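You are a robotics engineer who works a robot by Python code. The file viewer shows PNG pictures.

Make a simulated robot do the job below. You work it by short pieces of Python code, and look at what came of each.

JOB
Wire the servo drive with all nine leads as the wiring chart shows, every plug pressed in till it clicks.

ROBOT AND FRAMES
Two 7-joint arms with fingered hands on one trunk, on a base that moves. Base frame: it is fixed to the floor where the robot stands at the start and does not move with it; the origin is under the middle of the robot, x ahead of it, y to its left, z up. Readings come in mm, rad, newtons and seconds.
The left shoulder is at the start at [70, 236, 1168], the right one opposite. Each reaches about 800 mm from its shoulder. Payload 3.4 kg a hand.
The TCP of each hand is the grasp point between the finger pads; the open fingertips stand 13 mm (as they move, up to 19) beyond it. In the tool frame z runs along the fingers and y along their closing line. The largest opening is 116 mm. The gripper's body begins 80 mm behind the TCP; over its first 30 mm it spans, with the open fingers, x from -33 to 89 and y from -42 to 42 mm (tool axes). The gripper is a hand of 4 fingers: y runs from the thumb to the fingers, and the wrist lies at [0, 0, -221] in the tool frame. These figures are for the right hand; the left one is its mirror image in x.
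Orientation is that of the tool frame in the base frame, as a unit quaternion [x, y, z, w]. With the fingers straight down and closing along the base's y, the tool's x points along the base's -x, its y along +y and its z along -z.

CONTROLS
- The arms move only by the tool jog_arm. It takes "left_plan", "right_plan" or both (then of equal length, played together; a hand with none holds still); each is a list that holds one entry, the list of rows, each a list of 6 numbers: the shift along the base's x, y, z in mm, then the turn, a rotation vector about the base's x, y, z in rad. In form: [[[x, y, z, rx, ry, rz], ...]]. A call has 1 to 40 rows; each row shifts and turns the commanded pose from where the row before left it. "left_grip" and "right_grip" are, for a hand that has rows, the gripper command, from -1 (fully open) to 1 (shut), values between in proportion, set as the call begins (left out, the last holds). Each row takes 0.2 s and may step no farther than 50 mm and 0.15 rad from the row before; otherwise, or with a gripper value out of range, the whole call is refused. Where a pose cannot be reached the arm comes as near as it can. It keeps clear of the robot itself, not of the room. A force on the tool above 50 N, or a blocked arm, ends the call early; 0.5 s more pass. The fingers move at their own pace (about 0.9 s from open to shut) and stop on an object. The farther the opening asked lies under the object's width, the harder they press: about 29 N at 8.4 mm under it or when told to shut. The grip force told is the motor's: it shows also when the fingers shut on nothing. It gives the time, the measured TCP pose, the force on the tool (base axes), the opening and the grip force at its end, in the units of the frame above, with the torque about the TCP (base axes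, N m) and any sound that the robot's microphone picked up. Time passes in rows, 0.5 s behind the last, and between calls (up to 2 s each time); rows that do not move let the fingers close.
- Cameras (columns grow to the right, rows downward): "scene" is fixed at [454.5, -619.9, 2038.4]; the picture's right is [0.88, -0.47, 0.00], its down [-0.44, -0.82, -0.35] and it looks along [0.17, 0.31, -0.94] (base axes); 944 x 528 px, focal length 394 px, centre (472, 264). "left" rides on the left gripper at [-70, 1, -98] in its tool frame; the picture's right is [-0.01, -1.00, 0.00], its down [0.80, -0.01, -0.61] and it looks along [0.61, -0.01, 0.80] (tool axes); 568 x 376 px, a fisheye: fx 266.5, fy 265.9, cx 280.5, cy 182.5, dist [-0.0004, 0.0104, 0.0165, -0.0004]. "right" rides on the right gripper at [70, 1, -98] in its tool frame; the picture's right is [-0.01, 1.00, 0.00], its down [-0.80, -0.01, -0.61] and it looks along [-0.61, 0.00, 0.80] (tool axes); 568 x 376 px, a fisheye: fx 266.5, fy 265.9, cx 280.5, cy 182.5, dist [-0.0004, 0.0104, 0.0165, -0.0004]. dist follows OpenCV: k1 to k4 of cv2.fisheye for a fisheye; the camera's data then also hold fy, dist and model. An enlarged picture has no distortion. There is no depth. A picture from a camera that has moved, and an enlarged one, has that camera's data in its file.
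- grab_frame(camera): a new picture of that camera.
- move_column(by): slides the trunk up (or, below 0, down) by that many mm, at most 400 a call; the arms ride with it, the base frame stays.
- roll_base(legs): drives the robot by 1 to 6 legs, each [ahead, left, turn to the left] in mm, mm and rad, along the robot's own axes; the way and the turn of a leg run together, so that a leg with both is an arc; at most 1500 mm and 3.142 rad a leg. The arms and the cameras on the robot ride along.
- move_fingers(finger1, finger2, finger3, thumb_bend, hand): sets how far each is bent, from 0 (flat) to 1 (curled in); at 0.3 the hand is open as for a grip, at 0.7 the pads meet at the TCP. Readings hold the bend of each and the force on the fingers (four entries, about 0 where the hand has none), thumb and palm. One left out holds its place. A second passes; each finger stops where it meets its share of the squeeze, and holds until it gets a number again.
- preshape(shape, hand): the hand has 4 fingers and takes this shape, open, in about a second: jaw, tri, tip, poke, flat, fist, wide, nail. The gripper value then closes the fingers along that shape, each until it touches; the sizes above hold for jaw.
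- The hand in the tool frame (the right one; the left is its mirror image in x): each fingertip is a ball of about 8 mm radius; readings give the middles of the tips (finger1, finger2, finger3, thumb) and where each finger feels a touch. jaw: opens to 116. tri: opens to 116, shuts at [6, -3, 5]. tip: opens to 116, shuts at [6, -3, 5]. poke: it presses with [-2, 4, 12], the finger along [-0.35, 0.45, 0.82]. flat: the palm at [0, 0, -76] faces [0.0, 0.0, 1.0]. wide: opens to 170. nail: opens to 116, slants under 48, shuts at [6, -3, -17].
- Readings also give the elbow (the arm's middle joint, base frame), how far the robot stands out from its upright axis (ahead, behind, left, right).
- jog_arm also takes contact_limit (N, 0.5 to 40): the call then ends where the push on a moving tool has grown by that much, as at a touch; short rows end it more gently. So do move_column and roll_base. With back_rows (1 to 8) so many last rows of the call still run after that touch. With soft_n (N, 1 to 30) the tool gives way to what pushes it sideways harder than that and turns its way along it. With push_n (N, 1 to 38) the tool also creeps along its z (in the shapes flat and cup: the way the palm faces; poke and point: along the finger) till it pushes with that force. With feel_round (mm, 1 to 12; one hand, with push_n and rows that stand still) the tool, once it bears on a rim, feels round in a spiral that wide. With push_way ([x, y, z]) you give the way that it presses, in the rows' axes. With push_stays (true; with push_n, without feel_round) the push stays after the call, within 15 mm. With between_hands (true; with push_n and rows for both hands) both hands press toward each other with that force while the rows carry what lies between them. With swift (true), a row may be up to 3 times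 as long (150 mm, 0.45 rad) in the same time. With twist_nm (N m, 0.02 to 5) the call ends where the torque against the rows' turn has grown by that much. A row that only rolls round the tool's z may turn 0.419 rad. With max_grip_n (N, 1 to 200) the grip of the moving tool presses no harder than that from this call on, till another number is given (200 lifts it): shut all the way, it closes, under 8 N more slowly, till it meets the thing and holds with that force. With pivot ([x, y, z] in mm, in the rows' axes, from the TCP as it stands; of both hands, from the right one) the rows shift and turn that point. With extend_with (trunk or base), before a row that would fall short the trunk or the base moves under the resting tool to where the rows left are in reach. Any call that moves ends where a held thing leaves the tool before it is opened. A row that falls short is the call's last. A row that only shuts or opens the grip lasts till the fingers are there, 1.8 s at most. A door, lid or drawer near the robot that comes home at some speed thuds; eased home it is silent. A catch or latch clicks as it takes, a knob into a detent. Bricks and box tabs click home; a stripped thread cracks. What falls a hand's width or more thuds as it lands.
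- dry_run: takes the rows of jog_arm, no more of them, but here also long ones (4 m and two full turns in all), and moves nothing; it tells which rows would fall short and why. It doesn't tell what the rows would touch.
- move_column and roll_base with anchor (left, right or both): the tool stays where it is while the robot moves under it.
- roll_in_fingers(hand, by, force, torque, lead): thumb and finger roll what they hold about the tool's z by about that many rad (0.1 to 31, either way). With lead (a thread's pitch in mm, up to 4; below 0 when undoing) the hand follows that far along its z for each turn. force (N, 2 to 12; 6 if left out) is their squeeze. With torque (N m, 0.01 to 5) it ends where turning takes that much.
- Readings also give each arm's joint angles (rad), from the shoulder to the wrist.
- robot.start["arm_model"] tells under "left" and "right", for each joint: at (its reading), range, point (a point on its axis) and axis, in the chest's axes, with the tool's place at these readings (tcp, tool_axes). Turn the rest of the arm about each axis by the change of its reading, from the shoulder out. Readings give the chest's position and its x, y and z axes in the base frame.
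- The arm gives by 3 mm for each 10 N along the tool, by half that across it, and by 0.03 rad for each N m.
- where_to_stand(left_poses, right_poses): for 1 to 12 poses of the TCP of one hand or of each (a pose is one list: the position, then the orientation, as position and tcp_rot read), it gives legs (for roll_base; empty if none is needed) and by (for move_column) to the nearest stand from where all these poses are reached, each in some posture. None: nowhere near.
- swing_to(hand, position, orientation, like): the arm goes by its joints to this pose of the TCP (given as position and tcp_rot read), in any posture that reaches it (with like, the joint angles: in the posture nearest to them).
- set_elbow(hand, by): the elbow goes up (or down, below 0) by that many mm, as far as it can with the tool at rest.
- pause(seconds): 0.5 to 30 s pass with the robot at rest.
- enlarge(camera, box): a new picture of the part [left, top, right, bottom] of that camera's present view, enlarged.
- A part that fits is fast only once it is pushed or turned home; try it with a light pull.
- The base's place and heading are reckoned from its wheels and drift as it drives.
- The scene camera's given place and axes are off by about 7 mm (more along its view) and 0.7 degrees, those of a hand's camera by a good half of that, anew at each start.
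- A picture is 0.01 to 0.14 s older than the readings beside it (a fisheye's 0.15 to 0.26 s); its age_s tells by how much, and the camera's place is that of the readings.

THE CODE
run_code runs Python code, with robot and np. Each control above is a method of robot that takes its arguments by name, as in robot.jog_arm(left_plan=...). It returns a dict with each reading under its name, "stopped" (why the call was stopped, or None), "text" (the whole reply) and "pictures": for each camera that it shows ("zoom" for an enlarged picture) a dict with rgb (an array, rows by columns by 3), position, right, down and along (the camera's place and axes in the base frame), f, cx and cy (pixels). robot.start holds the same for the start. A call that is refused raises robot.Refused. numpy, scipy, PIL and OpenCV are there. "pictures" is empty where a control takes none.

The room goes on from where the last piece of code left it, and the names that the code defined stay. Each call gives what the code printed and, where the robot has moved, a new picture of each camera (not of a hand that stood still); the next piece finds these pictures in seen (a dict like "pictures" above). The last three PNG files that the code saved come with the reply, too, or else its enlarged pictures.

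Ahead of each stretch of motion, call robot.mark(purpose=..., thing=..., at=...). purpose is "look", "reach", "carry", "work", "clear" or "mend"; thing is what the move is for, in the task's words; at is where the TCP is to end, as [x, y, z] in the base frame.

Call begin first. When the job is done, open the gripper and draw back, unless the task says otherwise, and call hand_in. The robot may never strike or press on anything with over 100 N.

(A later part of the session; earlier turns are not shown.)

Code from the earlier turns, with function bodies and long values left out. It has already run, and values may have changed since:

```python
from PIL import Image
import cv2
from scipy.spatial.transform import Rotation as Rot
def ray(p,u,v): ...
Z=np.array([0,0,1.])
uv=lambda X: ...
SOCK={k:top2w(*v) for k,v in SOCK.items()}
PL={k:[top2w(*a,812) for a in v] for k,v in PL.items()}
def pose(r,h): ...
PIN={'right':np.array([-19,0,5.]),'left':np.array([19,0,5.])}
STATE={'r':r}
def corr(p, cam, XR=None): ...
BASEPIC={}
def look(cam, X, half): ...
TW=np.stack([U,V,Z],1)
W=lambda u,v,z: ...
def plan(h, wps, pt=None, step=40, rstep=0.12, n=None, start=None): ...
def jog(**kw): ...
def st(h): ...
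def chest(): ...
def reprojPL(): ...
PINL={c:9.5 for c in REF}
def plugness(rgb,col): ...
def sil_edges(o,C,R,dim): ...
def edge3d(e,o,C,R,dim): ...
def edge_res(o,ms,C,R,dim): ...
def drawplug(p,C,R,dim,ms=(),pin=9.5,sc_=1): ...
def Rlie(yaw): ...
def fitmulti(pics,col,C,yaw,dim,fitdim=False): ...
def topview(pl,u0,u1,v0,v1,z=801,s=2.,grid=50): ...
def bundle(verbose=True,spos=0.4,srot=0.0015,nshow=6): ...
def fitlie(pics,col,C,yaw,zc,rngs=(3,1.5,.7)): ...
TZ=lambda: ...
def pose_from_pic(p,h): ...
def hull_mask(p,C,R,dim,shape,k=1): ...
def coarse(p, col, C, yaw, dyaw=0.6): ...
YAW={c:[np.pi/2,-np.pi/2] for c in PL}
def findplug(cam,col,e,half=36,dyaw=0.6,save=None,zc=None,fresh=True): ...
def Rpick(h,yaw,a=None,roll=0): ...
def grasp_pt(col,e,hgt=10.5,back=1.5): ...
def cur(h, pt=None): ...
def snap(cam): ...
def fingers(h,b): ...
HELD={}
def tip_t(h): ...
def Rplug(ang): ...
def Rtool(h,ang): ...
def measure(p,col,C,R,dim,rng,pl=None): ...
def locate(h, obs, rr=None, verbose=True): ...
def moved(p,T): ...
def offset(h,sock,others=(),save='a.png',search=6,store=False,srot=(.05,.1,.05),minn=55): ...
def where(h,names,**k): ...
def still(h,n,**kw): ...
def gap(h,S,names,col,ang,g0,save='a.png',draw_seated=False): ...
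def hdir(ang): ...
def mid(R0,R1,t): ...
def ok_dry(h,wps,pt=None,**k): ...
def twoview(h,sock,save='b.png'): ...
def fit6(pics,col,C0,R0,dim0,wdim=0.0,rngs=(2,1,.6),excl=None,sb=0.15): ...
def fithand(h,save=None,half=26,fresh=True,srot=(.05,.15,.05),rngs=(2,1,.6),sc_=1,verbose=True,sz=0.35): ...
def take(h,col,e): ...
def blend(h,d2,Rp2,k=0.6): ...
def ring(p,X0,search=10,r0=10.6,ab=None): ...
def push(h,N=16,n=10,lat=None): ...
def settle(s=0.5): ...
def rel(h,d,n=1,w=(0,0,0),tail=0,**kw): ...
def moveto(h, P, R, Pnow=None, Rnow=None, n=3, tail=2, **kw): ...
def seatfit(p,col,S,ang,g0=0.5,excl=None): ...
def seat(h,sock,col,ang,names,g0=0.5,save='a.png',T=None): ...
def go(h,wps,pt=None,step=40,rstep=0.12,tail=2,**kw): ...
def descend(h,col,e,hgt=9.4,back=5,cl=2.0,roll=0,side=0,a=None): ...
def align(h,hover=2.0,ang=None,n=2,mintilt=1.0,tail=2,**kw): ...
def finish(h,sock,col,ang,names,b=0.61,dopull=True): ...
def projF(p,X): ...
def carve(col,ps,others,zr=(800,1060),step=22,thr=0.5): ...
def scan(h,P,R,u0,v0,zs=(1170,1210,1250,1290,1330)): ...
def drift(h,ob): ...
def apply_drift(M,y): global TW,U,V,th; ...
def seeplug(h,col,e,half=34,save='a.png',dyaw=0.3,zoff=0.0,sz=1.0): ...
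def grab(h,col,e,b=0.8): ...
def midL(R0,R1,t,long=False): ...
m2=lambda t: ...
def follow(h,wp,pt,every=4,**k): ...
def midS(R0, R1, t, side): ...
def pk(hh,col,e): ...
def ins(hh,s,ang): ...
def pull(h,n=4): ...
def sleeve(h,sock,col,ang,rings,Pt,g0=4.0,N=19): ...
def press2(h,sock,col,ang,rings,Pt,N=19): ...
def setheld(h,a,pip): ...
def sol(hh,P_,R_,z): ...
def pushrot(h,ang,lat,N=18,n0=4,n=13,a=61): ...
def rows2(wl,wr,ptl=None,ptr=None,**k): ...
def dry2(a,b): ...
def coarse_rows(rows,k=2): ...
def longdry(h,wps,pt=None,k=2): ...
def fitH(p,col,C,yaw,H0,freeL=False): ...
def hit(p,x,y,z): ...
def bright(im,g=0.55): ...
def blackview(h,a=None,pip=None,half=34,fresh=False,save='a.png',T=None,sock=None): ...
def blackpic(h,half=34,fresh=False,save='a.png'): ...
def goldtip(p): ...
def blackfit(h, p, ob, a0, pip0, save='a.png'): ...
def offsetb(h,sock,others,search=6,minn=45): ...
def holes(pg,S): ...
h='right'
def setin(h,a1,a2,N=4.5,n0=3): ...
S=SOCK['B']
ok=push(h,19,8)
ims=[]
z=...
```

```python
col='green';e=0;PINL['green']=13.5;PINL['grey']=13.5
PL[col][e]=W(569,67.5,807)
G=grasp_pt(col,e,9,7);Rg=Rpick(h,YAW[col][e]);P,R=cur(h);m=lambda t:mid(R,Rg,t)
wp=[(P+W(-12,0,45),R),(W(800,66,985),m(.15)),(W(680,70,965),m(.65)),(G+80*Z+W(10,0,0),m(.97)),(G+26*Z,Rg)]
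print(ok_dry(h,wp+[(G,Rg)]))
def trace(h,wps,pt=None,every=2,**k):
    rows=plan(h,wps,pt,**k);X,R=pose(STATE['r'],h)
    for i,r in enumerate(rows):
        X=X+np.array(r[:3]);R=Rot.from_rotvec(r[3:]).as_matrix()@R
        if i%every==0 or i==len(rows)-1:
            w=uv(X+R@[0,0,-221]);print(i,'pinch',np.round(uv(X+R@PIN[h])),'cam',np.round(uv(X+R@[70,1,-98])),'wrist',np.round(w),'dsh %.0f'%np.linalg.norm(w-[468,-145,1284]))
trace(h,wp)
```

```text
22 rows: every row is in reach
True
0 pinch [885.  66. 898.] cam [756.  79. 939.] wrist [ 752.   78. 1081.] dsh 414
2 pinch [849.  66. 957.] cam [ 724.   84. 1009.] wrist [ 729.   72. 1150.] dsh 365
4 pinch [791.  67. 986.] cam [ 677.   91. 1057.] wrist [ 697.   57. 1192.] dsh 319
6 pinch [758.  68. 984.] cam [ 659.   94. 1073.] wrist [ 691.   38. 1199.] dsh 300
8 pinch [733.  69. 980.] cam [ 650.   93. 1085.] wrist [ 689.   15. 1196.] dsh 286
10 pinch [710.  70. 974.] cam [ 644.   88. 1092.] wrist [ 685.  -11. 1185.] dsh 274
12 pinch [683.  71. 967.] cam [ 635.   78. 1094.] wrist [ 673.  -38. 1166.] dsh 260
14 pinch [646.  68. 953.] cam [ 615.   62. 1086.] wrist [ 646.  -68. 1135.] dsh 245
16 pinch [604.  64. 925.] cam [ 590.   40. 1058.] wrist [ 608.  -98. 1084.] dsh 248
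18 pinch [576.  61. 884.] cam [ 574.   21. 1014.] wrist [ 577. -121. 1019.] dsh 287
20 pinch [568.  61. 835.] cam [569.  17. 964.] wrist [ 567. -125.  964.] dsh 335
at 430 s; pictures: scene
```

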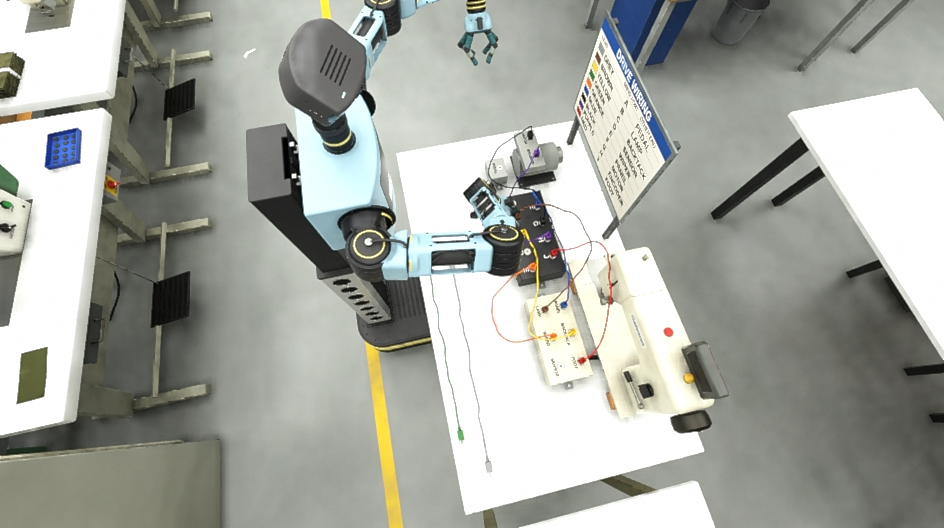

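```python
wp=[(P+W(-12,0,45),R),(W(795,66,972),m(.15)),(W(690,70,925),m(.62)),(G+62*Z+W(14,0,0),m(.97)),(G+26*Z,Rg)]
trace(h,wp)
if ok_dry(h,wp+[(G,Rg)]):
    robot.mark(purpose='reach',thing='green plug (drive end)',at=list(G))
    go(h,wp,tail=3);st(h)
    q,p=seeplug(h,col,e,half=40)
```

```text
0 pinch [885.  66. 898.] cam [756.  79. 940.] wrist [ 752.   78. 1081.] dsh 414
2 pinch [849.  66. 950.] cam [ 724.   84. 1001.] wrist [ 729.   73. 1142.] dsh 368
4 pinch [788.  67. 973.] cam [ 673.   91. 1043.] wrist [ 693.   58. 1179.] dsh 321
6 pinch [757.  68. 967.] cam [ 657.   94. 1055.] wrist [ 688.   39. 1181.] dsh 305
8 pinch [735.  69. 956.] cam [ 650.   94. 1059.] wrist [ 688.   17. 1171.] dsh 296
10 pinch [714.  70. 941.] cam [ 646.   89. 1057.] wrist [ 687.   -8. 1152.] dsh 290
12 pinch [689.  71. 926.] cam [ 639.   80. 1052.] wrist [ 677.  -34. 1127.] dsh 284
14 pinch [656.  68. 913.] cam [ 623.   64. 1045.] wrist [ 654.  -64. 1098.] dsh 276
16 pinch [619.  64. 899.] cam [ 602.   44. 1032.] wrist [ 622.  -93. 1062.] dsh 275
18 pinch [585.  61. 874.] cam [ 581.   23. 1005.] wrist [ 586. -118. 1013.] dsh 297
20 pinch [568.  61. 835.] cam [569.  17. 964.] wrist [ 567. -125.  964.] dsh 335
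21 rows: every row is in reach
t 434.9 right pinch uv [568.23  60.11 834.86] z [ 0.01  0.86 -0.5 ] y [ 1. -0.  0.] F [ 0.22  0.1  -0.36] q [ 0.67  1.05 -1.99  2.13  0.81  0.05  1.12] elbow [ 560.68 -365.84 1150.8 ] chest 1281.4
green L right uv [569.39  67.48 806.85] yaw 89.6 score 0.85 res 0.03 n 66
  fit [569.39  67.63 806.51] yaw 89.5 bias -0.01 res 0.054 n 67 pinch in plug frame [-9.1   0.23 27.46]
at 435 s; pictures: scene, right, a.png
```

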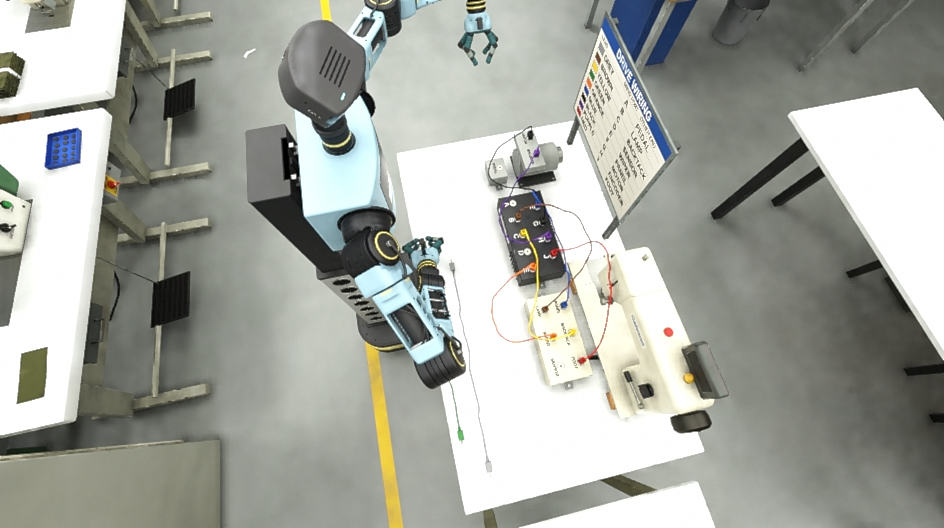

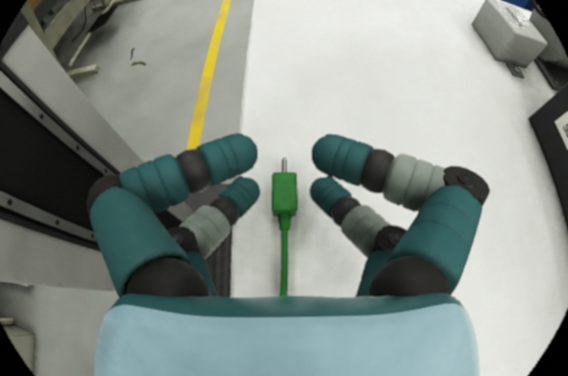

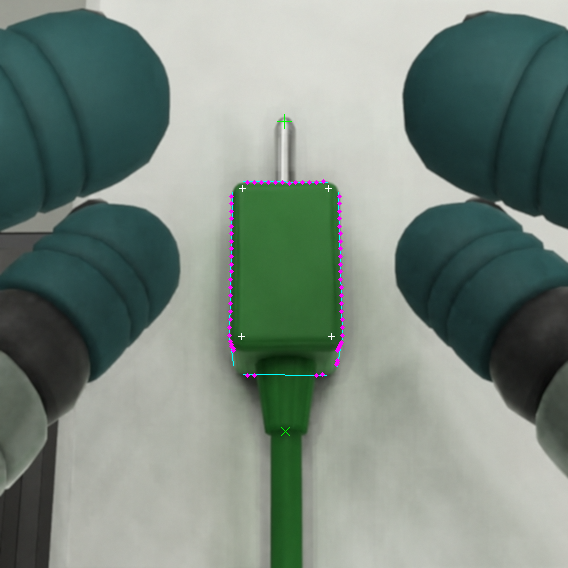

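```python
PINL['green']=14.2;PINL['grey']=14.2
r=descend(h,col,e,hgt=10.3,back=4.5)
q,p=seeplug(h,col,e,half=30,dyaw=0.15)
```

```text
t 436.6 right pinch uv [569.18  64.85 809.66] z [ 0.    0.87 -0.5 ] y [ 1. -0.  0.] F [-1.4   0.55 -0.6 ] q [ 0.65  0.98 -2.    2.02  0.81  0.09  1.12] elbow [ 567.35 -356.54 1135.5 ] chest 1281.4
[0.0, 0.0, 0.1, 0.0, 0.0, 0.0] None
green L right uv [569.63  67.03 806.85] yaw 89.4 score 0.85 res 0.04 n 67
  fit [569.64  67.48 806.01] yaw 89.4 bias -0.02 res 0.063 n 67 pinch in plug frame [-3.54  0.1   3.16]
at 437 s; pictures: scene, right, a.png
```

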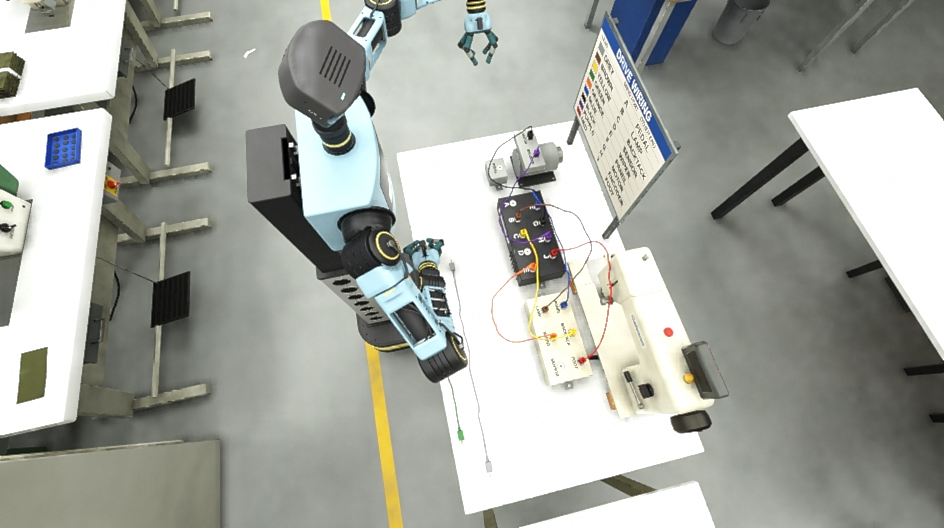

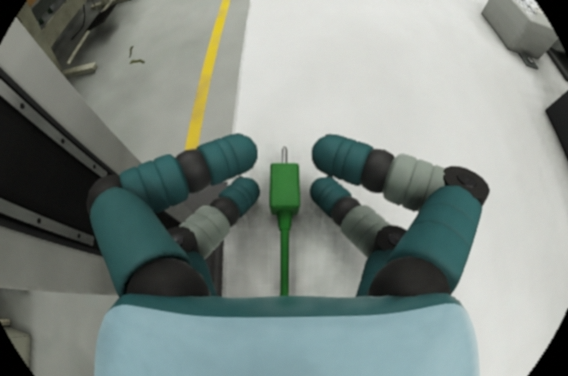

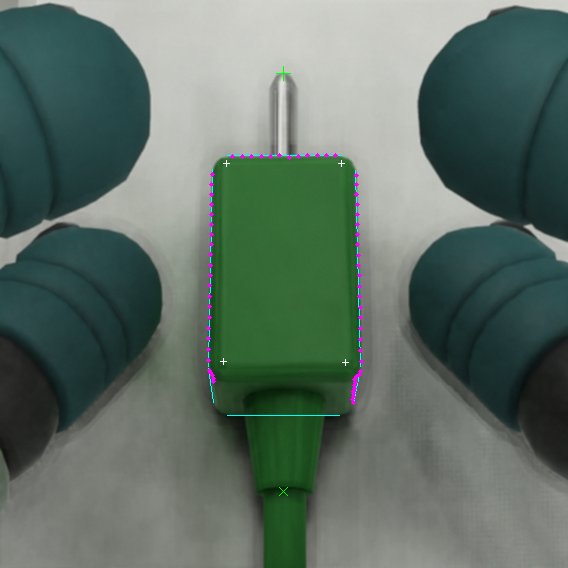

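```python
rel(h,Rlie(YAW[col][e])@np.array([-1.8,0,-1.2]),1,tail=1)
print(STATE['r'][h+'_finger forces'])
q,p=seeplug(h,col,e,half=30,dyaw=0.15)
if abs(q[1])<1.2 and 0.8<q[2]<2.9: grab(h,col,e);print(HELD[h]['pip'])
```

```text
[0.0, 0.0, 0.0, 0.0, 0.0, 0.1]
green L right uv [569.63  68.11 806.85] yaw 89.5 score 0.85 res 0.11 n 69
  fit [569.63  68.06 806.92] yaw 89.5 bias 0.04 res 0.072 n 69 pinch in plug frame [-4.45 -0.14  2.47]
t 438.0 None ff [0.0, 8.9, 8.9, 0.1, 0.0, 0.1] tips [[-19.1, 12.7, 2.8], [-19.4, -14.0, 2.8]] touch [None, [-19.3, 6.8, 3.1], [-18.1, -9.0, 2.8], None] grip 8.5 F [0.17 0.14 0.26]
green L right uv [569.28  68.36 806.85] yaw 89.2 score 0.83 res 0.12 n 61
  fit [569.29  67.53 808.48] yaw 89.4 bias 0.02 res 0.053 n 61 pinch in plug frame [-4.01 -0.28  0.49]
in hand green shift [ 0.   -0.16 -0.13] turn deg [-0.79 -0.52  0.13] bias 0.05 res 0.014 n 33 | pinch in plug [-6.1   0.51  1.4 ] a 59.3
[-6.1   0.51  1.4 ]
at 438 s; pictures: scene, a.png, b.png
```

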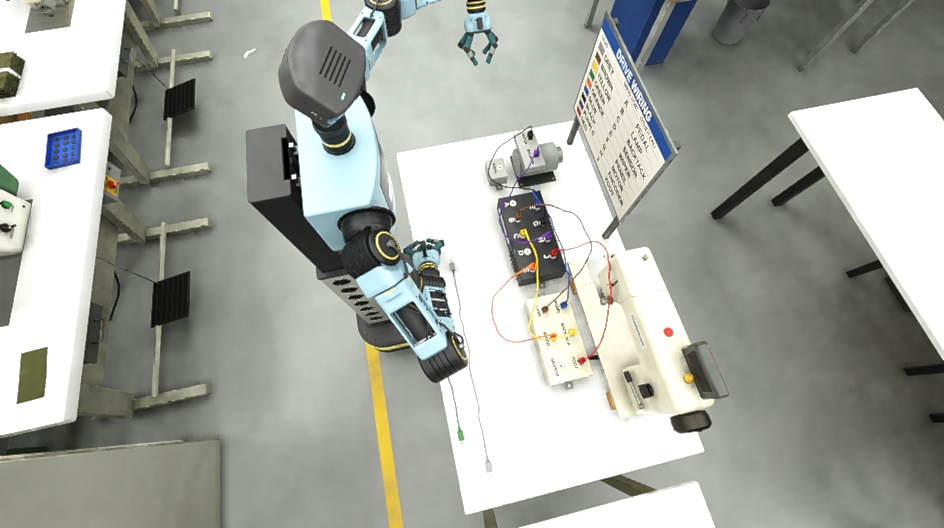

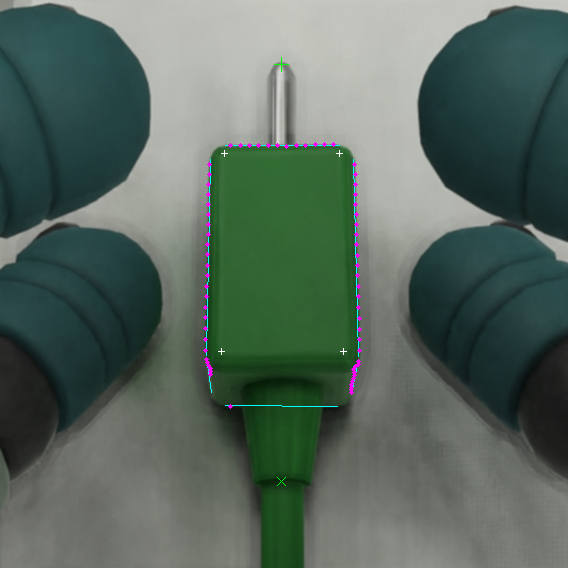

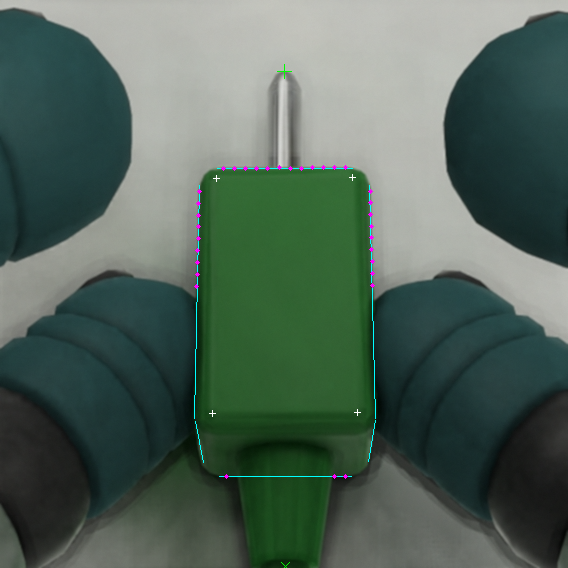

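```python
snap('scene');z,p=look('scene',W(830,-120,880),260);Image.fromarray(z['rgb']).save('a.png')
z,p=look('scene',SOCK['D'],90);Image.fromarray(z['rgb']).save('b.png')
S=SOCK['D'];ANG=180;Rt=Rtool(h,ANG);tp=tip_t(h);P,R=cur(h,tp);R00=R;m=lambda t:mid(R00,Rt,t)
wp=[(P+W(0,0,35),R),(W(620,70,880),m(.08)),(W(740,30,930),m(.42)),(W(840,-35,960),m(.85)),(S+60*Z+W(-5,0,0),Rt),(S+9*Z,Rt)]
print(ok_dry(h,wp,tp,step=36));trace(h,wp,tp,step=36)
```

```text
22 rows: every row is in reach
True
0 pinch [569.  64. 825.] cam [569.  20. 954.] wrist [ 568. -122.  955.] dsh 345
2 pinch [601.  49. 873.] cam [ 595.   13. 1004.] wrist [ 603. -128. 1014.] dsh 302
4 pinch [656.  30. 903.] cam [ 637.    9. 1036.] wrist [ 659. -128. 1066.] dsh 291
6 pinch [700.  19. 925.] cam [ 665.   13. 1057.] wrist [ 700. -113. 1109.] dsh 292
8 pinch [739.  10. 943.] cam [ 686.   17. 1069.] wrist [ 729.  -96. 1144.] dsh 300
10 pinch [770.  -1. 959.] cam [ 699.   13. 1075.] wrist [ 744.  -81. 1170.] dsh 306
12 pinch [795. -14. 974.] cam [ 707.    5. 1076.] wrist [ 749.  -69. 1189.] dsh 306
14 pinch [817. -28. 985.] cam [ 714.   -9. 1071.] wrist [ 748.  -60. 1198.] dsh 305
16 pinch [842. -40. 990.] cam [ 725.  -25. 1059.] wrist [ 747.  -54. 1196.] dsh 306
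18 pinch [877. -52. 974.] cam [ 751.  -45. 1024.] wrist [ 756.  -53. 1166.] dsh 324
20 pinch [889. -53. 927.] cam [760. -50. 970.] wrist [ 758.  -50. 1112.] dsh 350
21 pinch [890. -53. 909.] cam [761. -50. 953.] wrist [ 758.  -50. 1094.] dsh 360
at 438 s; pictures: scene, a.png, b.png
```

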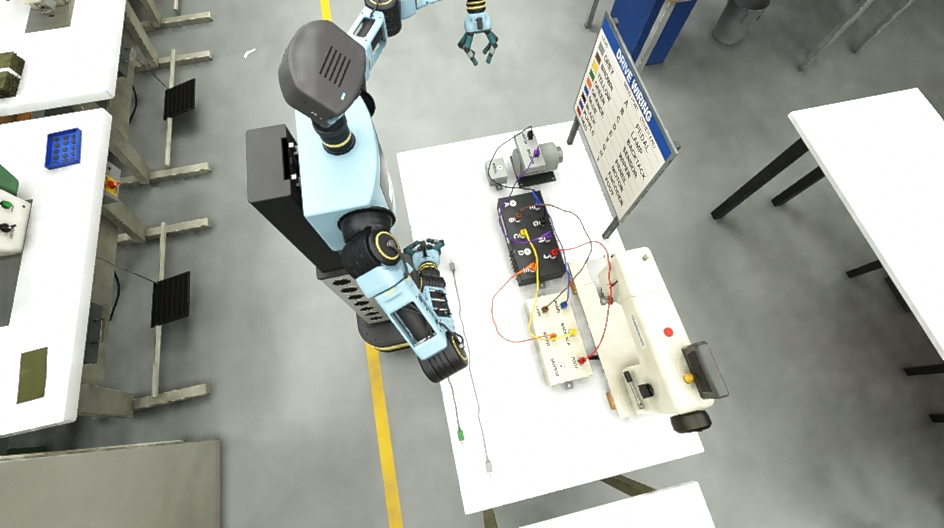

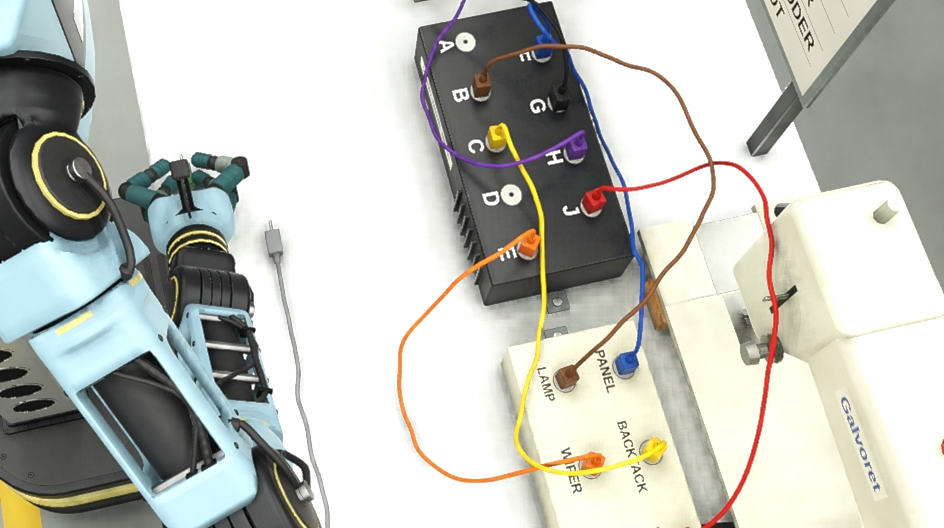

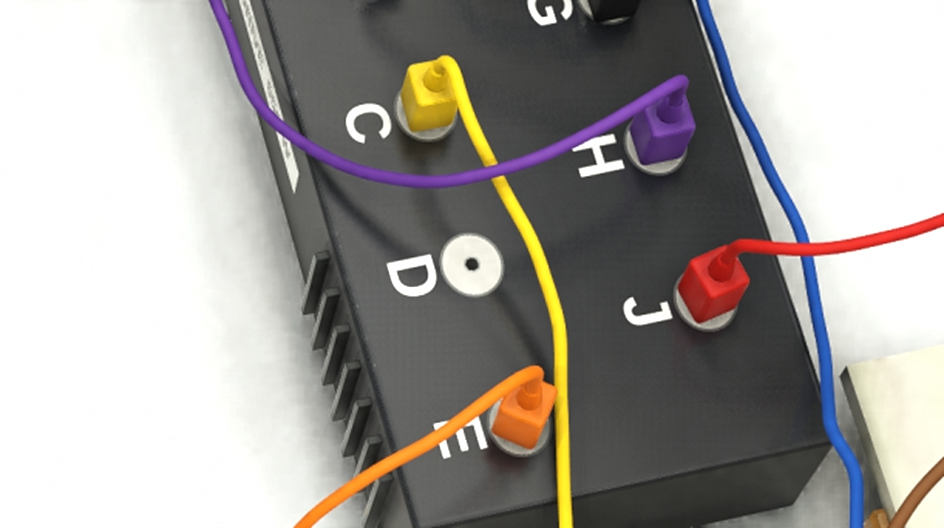

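```python
wp=[(P+W(0,0,35),R),(W(620,70,880),m(.08)),(W(740,30,930),m(.42)),(W(840,-40,960),m(.85)),(S+62*Z+W(-4,-9,0),Rt),(S+20*Z+W(0,-7,0),Rt),(S+8*Z,Rt)]
if ok_dry(h,wp,tp,step=36):
    robot.mark(purpose='carry',thing='green plug to port D',at=list(S+40*Z))
    go(h,wp,tp,step=36,tail=3);st(h)
    d=offset(h,'D',['A'],minn=40,srot=(.05,.15,.05))
```

```text
22 rows: every row is in reach
t 443.3 right pinch uv [889.79 -51.81 905.88] z [ 0.51 -0.01 -0.86] y [ 0.01  1.   -0.  ] F [ 0.37 -0.14 -0.09] q [ 1.53  0.69 -2.18  2.03  0.61 -1.05  0.2 ] elbow [ 697.13 -299.74 1260.5 ] chest 1283.6
right D d(uv) [-0.49  0.11] r 10.17 11.19 n 86 sd 0.03
right A d(uv) [0.2  1.89] r 10.32 11.35 n 76 sd 0.04
locate: pose off by [ 1.4  -0.06 -0.57] [-1.6  -0.04  1.23] sd [0.24 0.14 0.17] ring r [np.float64(10.599), np.float64(10.713)] res [0.03, 0.02]
in hand green shift [ 0.15  0.03 -0.  ] turn deg [-1.11 -6.3  -1.79] bias 0.01 res 0.026 n 33 | pinch in plug [-6.25  0.48  1.42] a 52.9
OFFSET tip-D uv [-2.75  1.77  7.01] tilt deg [-6.35  1.92] plug z dir -178.8
at 443 s; pictures: scene, right, a.png
```

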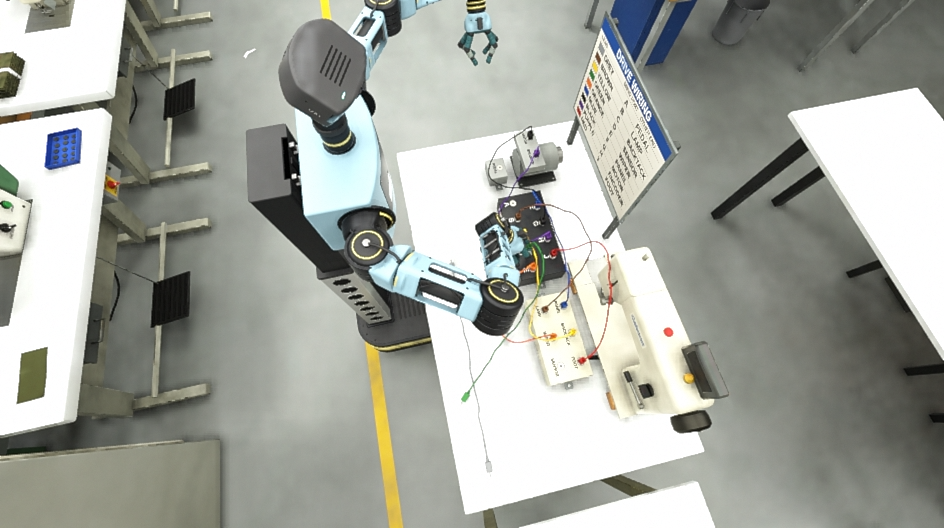

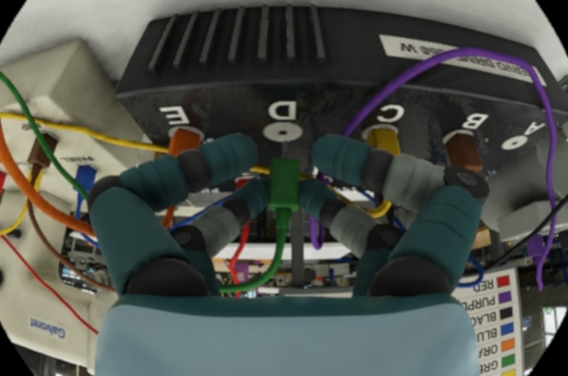

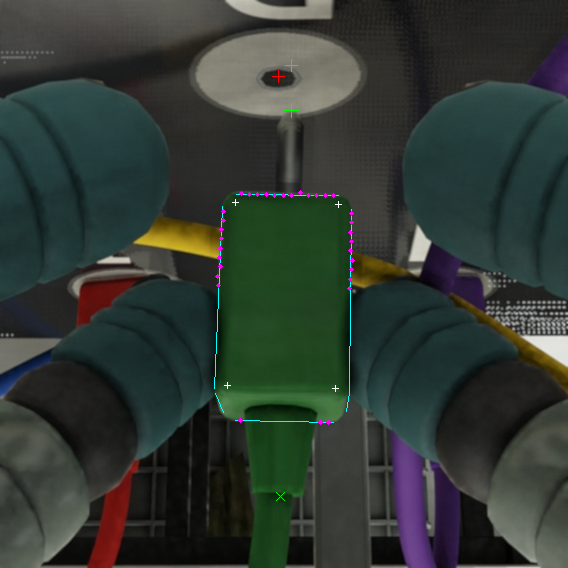

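```python
robot.mark(purpose='work',thing='set the green plug into port D',at=list(S+30*Z))
s=setin(h,[2.7,-1.8],[-3.4,0.8],n0=4)
z,p=look(h,S+14*Z,34);Image.fromarray(z['rgb']).save('a.png')
```

```text
t 445.3 right pinch uv [888.96 -52.62 896.47] z [ 0.51 -0.01 -0.86] y [ 0.01  1.   -0.  ] F [ 0.57 -0.87  1.48] q [ 1.5   0.69 -2.18  2.    0.58 -1.04  0.21] elbow [ 695.25 -299.32 1255.4 ] chest 1283.6
sunk 9.5 [ 1.06 -0.85  1.4 ]
at 445 s; pictures: scene, right, a.png
```

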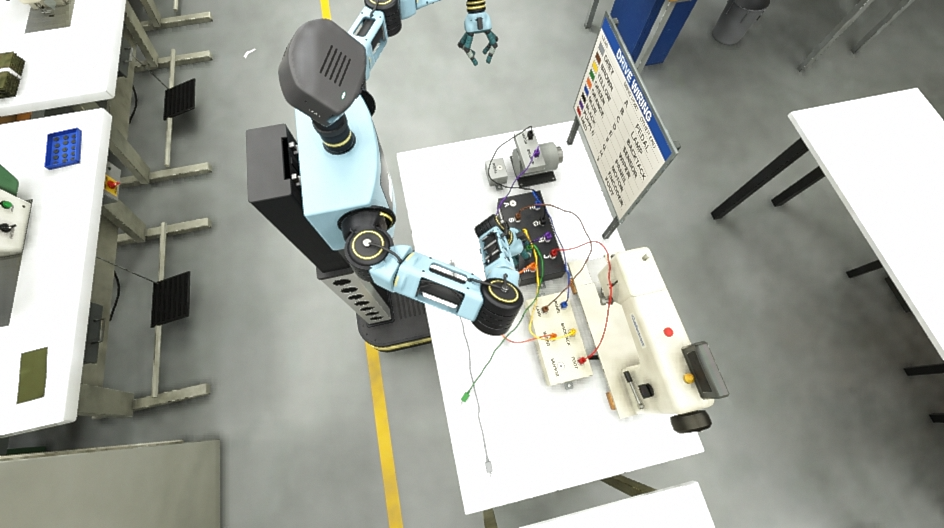

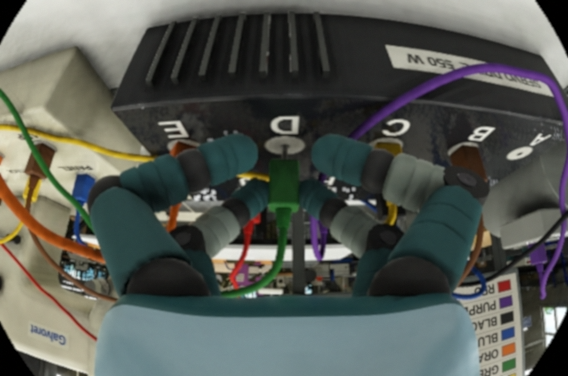

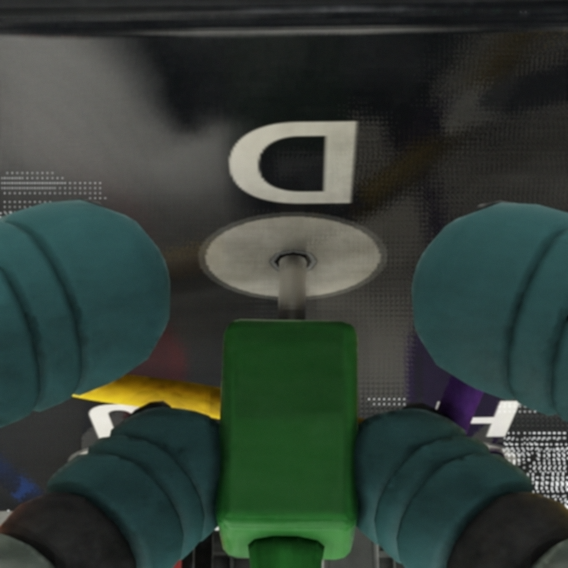

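```python
robot.mark(purpose='work',thing='press the green plug home in D',at=list(S+22*Z))
ok=push(h,19,9);print('snap',ok)
if ok: finish(h,'D','green',180,['A'])
else:
    z,p=look(h,S+14*Z,34);Image.fromarray(z['rgb']).save('a.png')
```

```text
!! None ['heard: snap']
t 447.5 right pinch uv [888.19 -52.16 883.58] z [ 0.51 -0.01 -0.86] y [ 0.01  1.   -0.  ] F [ 0.41 -0.87  8.57] q [ 1.47  0.67 -2.19  1.97  0.54 -1.03  0.23] elbow [ 693.58 -295.53 1244.8 ] chest 1284.3
[0.0, 11.9, 11.5, 0.0, 0.0, 0.0] [[-18.9, 12.0, 1.9], [-19.4, -14.0, 2.8]] F end [-0.44  0.09  9.  ]
snap True
pull: from 9.0 N, rose 2.6 mean [1.85, 1.26, 1.02] [0.0, 10.6, 8.8, 0.1, 0.0, 0.0]
t 449.9 None ff [0.1, 0.0, 0.0, 0.1, 0.0, 0.0] tips [[-19.0, 19.9, 4.1], [-19.2, -20.6, 3.5]] touch None grip 0.0 F [ 0.38 -0.09  0.25]
right A d(uv) [-2.02 -1.56] r 10.06 11.06 n 55 sd 0.03
locate: pose off by [1.19 0.48 0.36] [ 0.04 -0.01 -0.13] sd [1.15 0.88 0.55] ring r [np.float64(10.613)] res [0.0]
pinch rel socket [-0.67  0.04 16.17]
green seat gap 0.30 lateral [0.01 0.52] tilt [-2.41  0.82] dir -180 bias 0.09 res 0.039 n 78
at 450 s; pictures: scene, right, a.png
```

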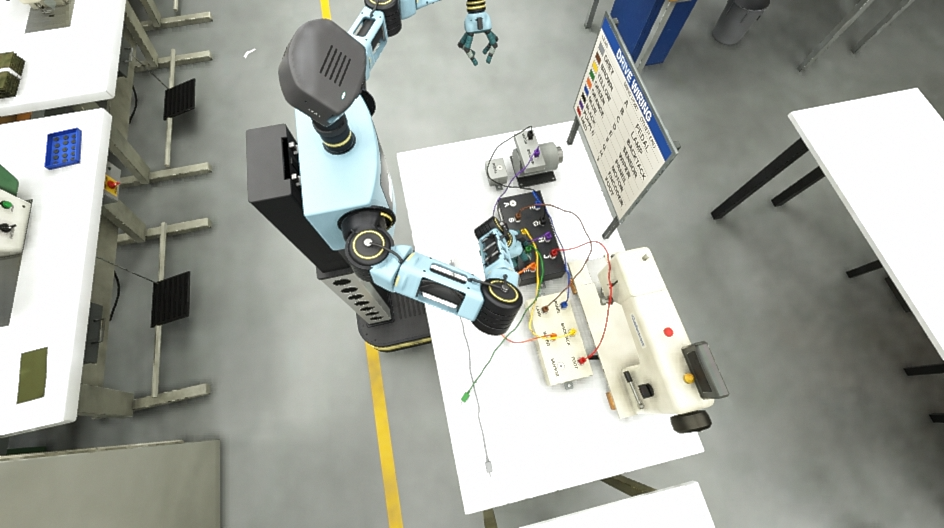

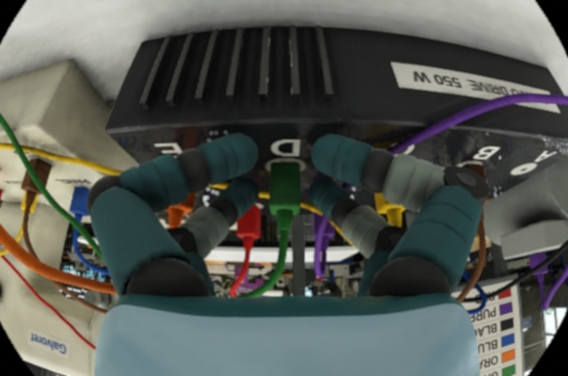

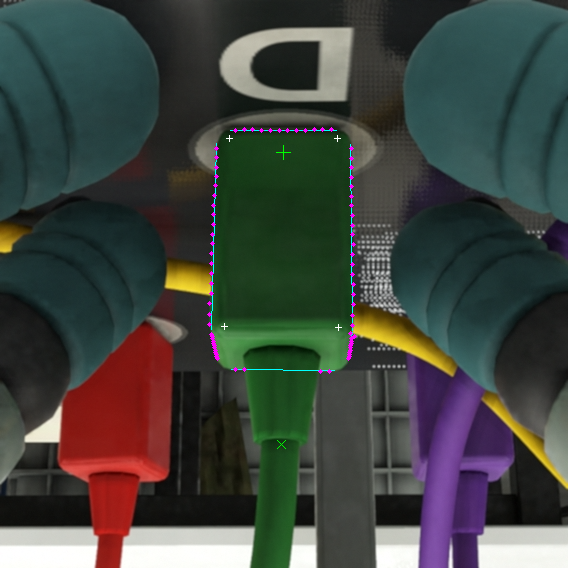

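```python
snap('scene');ps=corr(BASEPIC['scene'],'scene')
def onplane(p,px,z):
    o,d=ray(p,*px);return o+d*(z-o[2])/d[2]
X=onplane(ps,(465,397),807);print(uv(X))
PL['green'][1]=X;YAW['green'][1]=np.radians(-137)
findplug('scene','green',1,half=45,save='b.png')
z,p=look('scene',W(730,-330,850),260);Image.fromarray(z['rgb']).save('a.png')
print(uv(PL['green'][1]),np.degrees(YAW['green'][1]))
```

```text
[ 600.42 -437.69  807.  ]
green R scene uv [ 600.73 -438.63  806.85] yaw -136.0 score 0.81 res 0.03 n 78
[ 600.73 -438.63  806.85] -135.9799381488967
at 450 s; pictures: b.png, a.png
```

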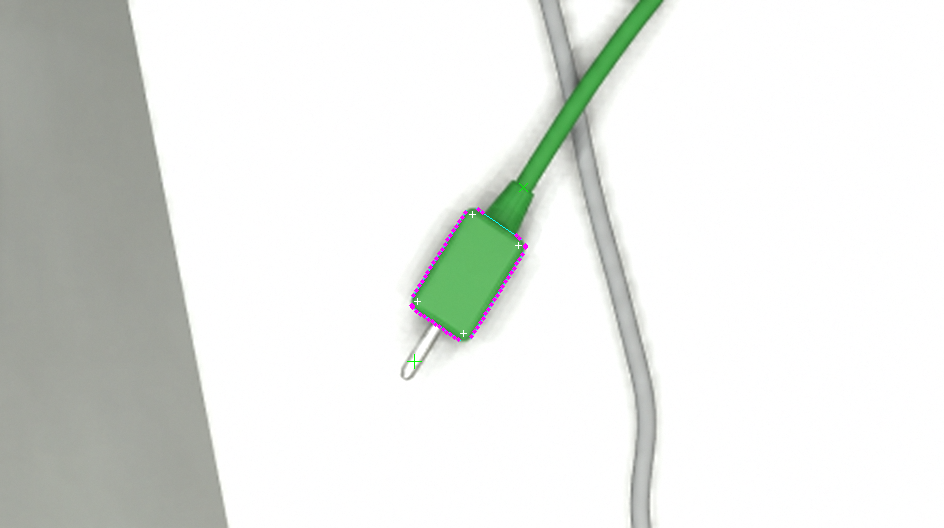

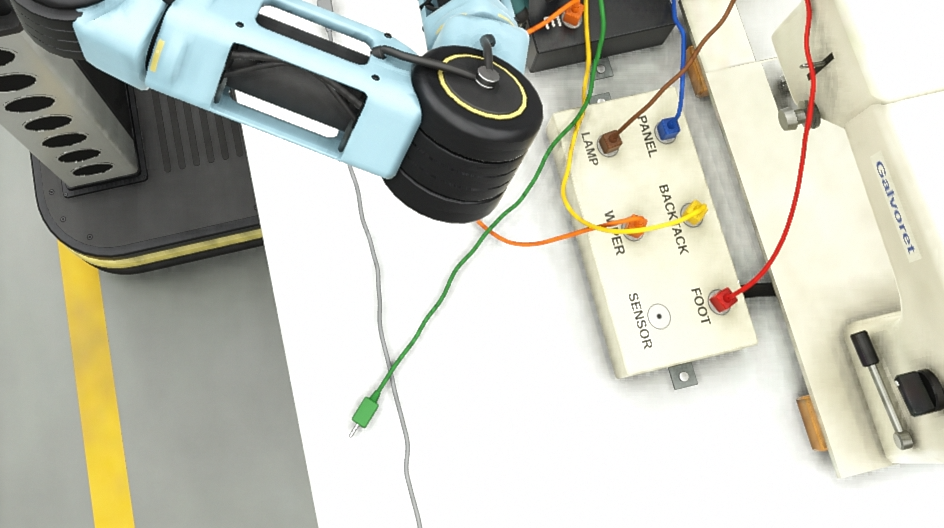

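```python
e=1
G=grasp_pt(col,e,9,6);Rg=Rpick(h,YAW[col][e]);P,R=cur(h);R00=R;m=lambda t:mid(R00,Rg,t)
print(np.degrees(np.linalg.norm(Rot.from_matrix(Rg@R.T).as_rotvec())),TW.T@Rot.from_matrix(Rg@R.T).as_rotvec())
wp=[(P+W(-12,0,48),R),(W(800,-75,985),m(.1)),(W(690,-250,985),m(.5)),(G+85*Z+W(0,10,0),m(.96)),(G+26*Z,Rg)]
print(ok_dry(h,wp+[(G,Rg)]));trace(h,wp)
print(robot.dry_run(right_plan=[plan(h,wp+[(G,Rg)])])['text'])
```

```text
98.65989892768276 [-0.59  1.5   0.6 ]
20 rows: every row is in reach
True
0 pinch [886. -53. 902.] cam [757. -50. 946.] wrist [ 755.  -51. 1087.] dsh 360
2 pinch [849. -57. 961.] cam [ 723.  -57. 1013.] wrist [ 730.  -54. 1154.] dsh 306
4 pinch [785. -84. 985.] cam [ 668.  -87. 1055.] wrist [ 695.  -75. 1193.] dsh 254
6 pinch [ 742. -141.  985.] cam [ 643. -146. 1078.] wrist [ 697. -119. 1206.] dsh 243
8 pinch [ 707. -213.  985.] cam [ 630. -217. 1097.] wrist [ 706. -175. 1209.] dsh 251
10 pinch [ 675. -275.  983.] cam [ 623. -275. 1109.] wrist [ 716. -217. 1198.] dsh 272
12 pinch [ 640. -339.  964.] cam [ 615. -331. 1098.] wrist [ 719. -259. 1161.] dsh 302
14 pinch [ 613. -395.  930.] cam [ 615. -377. 1065.] wrist [ 722. -291. 1099.] dsh 347
16 pinch [ 604. -426.  885.] cam [ 630. -397. 1015.] wrist [ 734. -302. 1023.] dsh 404
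18 pinch [ 604. -433.  834.] cam [ 635. -402.  962.] wrist [ 738. -304.  963.] dsh 448
every row is in reach
right fingertips at the last pose, as now bent (base frame): [[461.0, -562.0, 854.0], [459.0, -561.0, 809.0], [479.0, -597.0, 809.0], [478.0, -595.0, 853.0]]
at 450 s; pictures: scene
```

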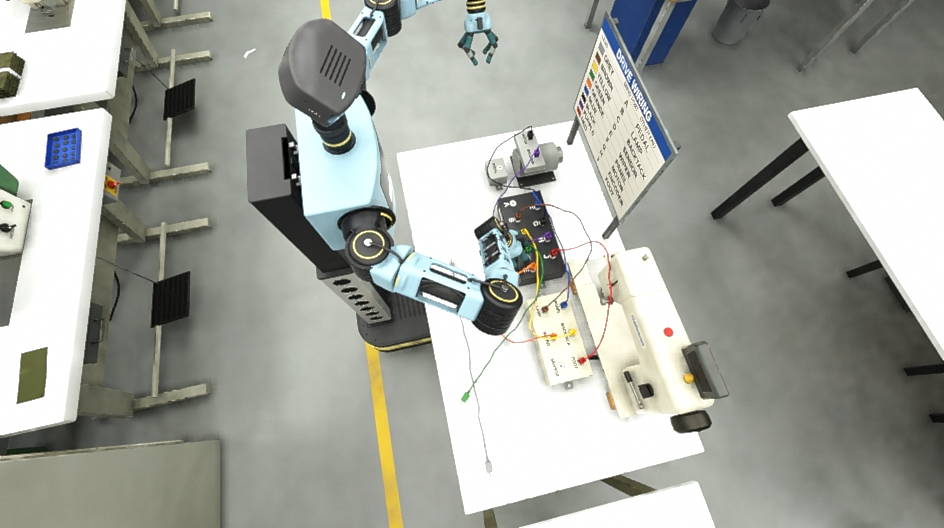

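```python
print(sol(h,G,Rg,1284))
wp=[(P+W(-12,0,48),R),(W(812,-75,978),m(.12)),(W(712,-250,968),m(.55)),(G+80*Z+W(6,14,0),m(.97)),(G+26*Z,Rg)]
trace(h,wp)
if ok_dry(h,wp+[(G,Rg)]):
    robot.mark(purpose='reach',thing='green plug (sensor end)',at=list(G))
    go(h,wp,tail=3);st(h)
    q,p=seeplug(h,col,e,half=40)
```

```text
m0.64 q4 1.1 q5 -2.0 q6 1.4 q7 1.2 | m0.63 q4 1.1 q5 1.1 q6 -1.4 q7 -2.0
0 pinch [886. -53. 902.] cam [757. -50. 945.] wrist [ 755.  -51. 1087.] dsh 361
2 pinch [850. -58. 959.] cam [ 725.  -58. 1013.] wrist [ 734.  -54. 1154.] dsh 310
4 pinch [794. -88. 978.] cam [ 681.  -92. 1054.] wrist [ 715.  -76. 1190.] dsh 273
6 pinch [ 761. -139.  976.] cam [ 666. -145. 1073.] wrist [ 725. -115. 1198.] dsh 273
8 pinch [ 734. -203.  972.] cam [ 661. -207. 1087.] wrist [ 740. -161. 1195.] dsh 287
10 pinch [ 703. -262.  966.] cam [ 655. -261. 1094.] wrist [ 750. -201. 1180.] dsh 306
12 pinch [ 665. -325.  950.] cam [ 643. -316. 1084.] wrist [ 747. -242. 1145.] dsh 327
14 pinch [ 629. -384.  922.] cam [ 633. -366. 1056.] wrist [ 741. -279. 1089.] dsh 361
16 pinch [ 608. -422.  882.] cam [ 636. -393. 1012.] wrist [ 739. -297. 1018.] dsh 410
18 pinch [ 604. -433.  834.] cam [ 635. -402.  962.] wrist [ 738. -304.  963.] dsh 448
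20 rows: every row is in reach
t 454.4 right pinch uv [ 605.51 -433.55  835.05] z [-0.62 -0.6  -0.5 ] y [-0.7   0.72  0.  ] F [ 0.35 -0.42 -0.9 ] q [ 1.19  1.16 -2.21  1.6   1.17 -1.66 -1.64] elbow [ 587.32 -389.11 1221.1 ] chest 1283.1
green R right uv [ 597.96 -440.17  806.85] yaw -136.0 score 0.80 res 0.07 n 77
  fit [ 597.95 -440.18  806.82] yaw -136.0 bias 0.00 res 0.071 n 77 pinch in plug frame [-8.51  1.44 29.46]
at 454 s; pictures: scene, right, a.png
```

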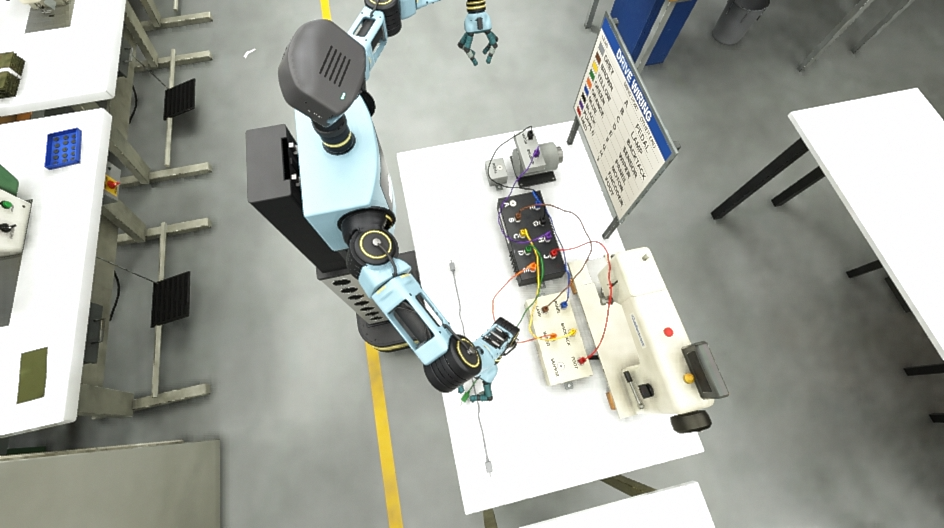

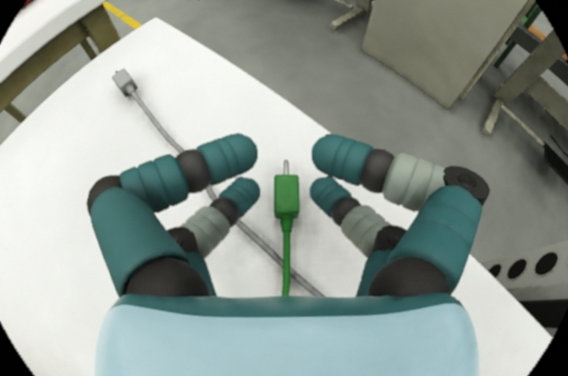

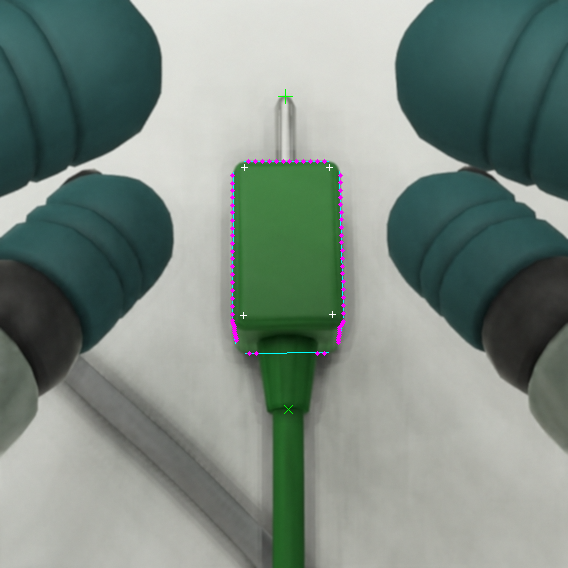

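```python
r=descend(h,col,e,hgt=9.2,back=5.5,side=-0.6)
q,p=seeplug(h,col,e,half=30,dyaw=0.15)
```

```text
!! stopped in row 7 (right hand): the force on the tool changed by as much as was asked; the commanded pose now lies on the row's line, as far along as the tool got ["stopped in row 7 (right hand): the force on the tool changed by as much as was asked; the commanded pose now lies on the row's line, as far along as the tool got"]
t 456.5 right pinch uv [ 603.05 -436.25  808.35] z [-0.62 -0.6  -0.5 ] y [-0.7   0.72 -0.  ] F [0.42 0.74 2.2 ] q [ 1.08  1.09 -2.15  1.5   1.16 -1.6  -1.64] elbow [ 593.75 -374.06 1200.5 ] chest 1283.0
[0.0, 0.8, 1.2, 0.0, 0.0, 0.0] [None, [-22.9, 22.6, 14.2], [-23.1, -22.7, 14.0], None]
green R right uv [ 596.69 -440.55  806.85] yaw -136.2 score 0.83 res 0.11 n 78
  fit [ 596.78 -440.46  807.09] yaw -136.1 bias 0.03 res 0.064 n 78 pinch in plug frame [-5.79  0.03  1.04]
at 457 s; pictures: scene, right, a.png
```

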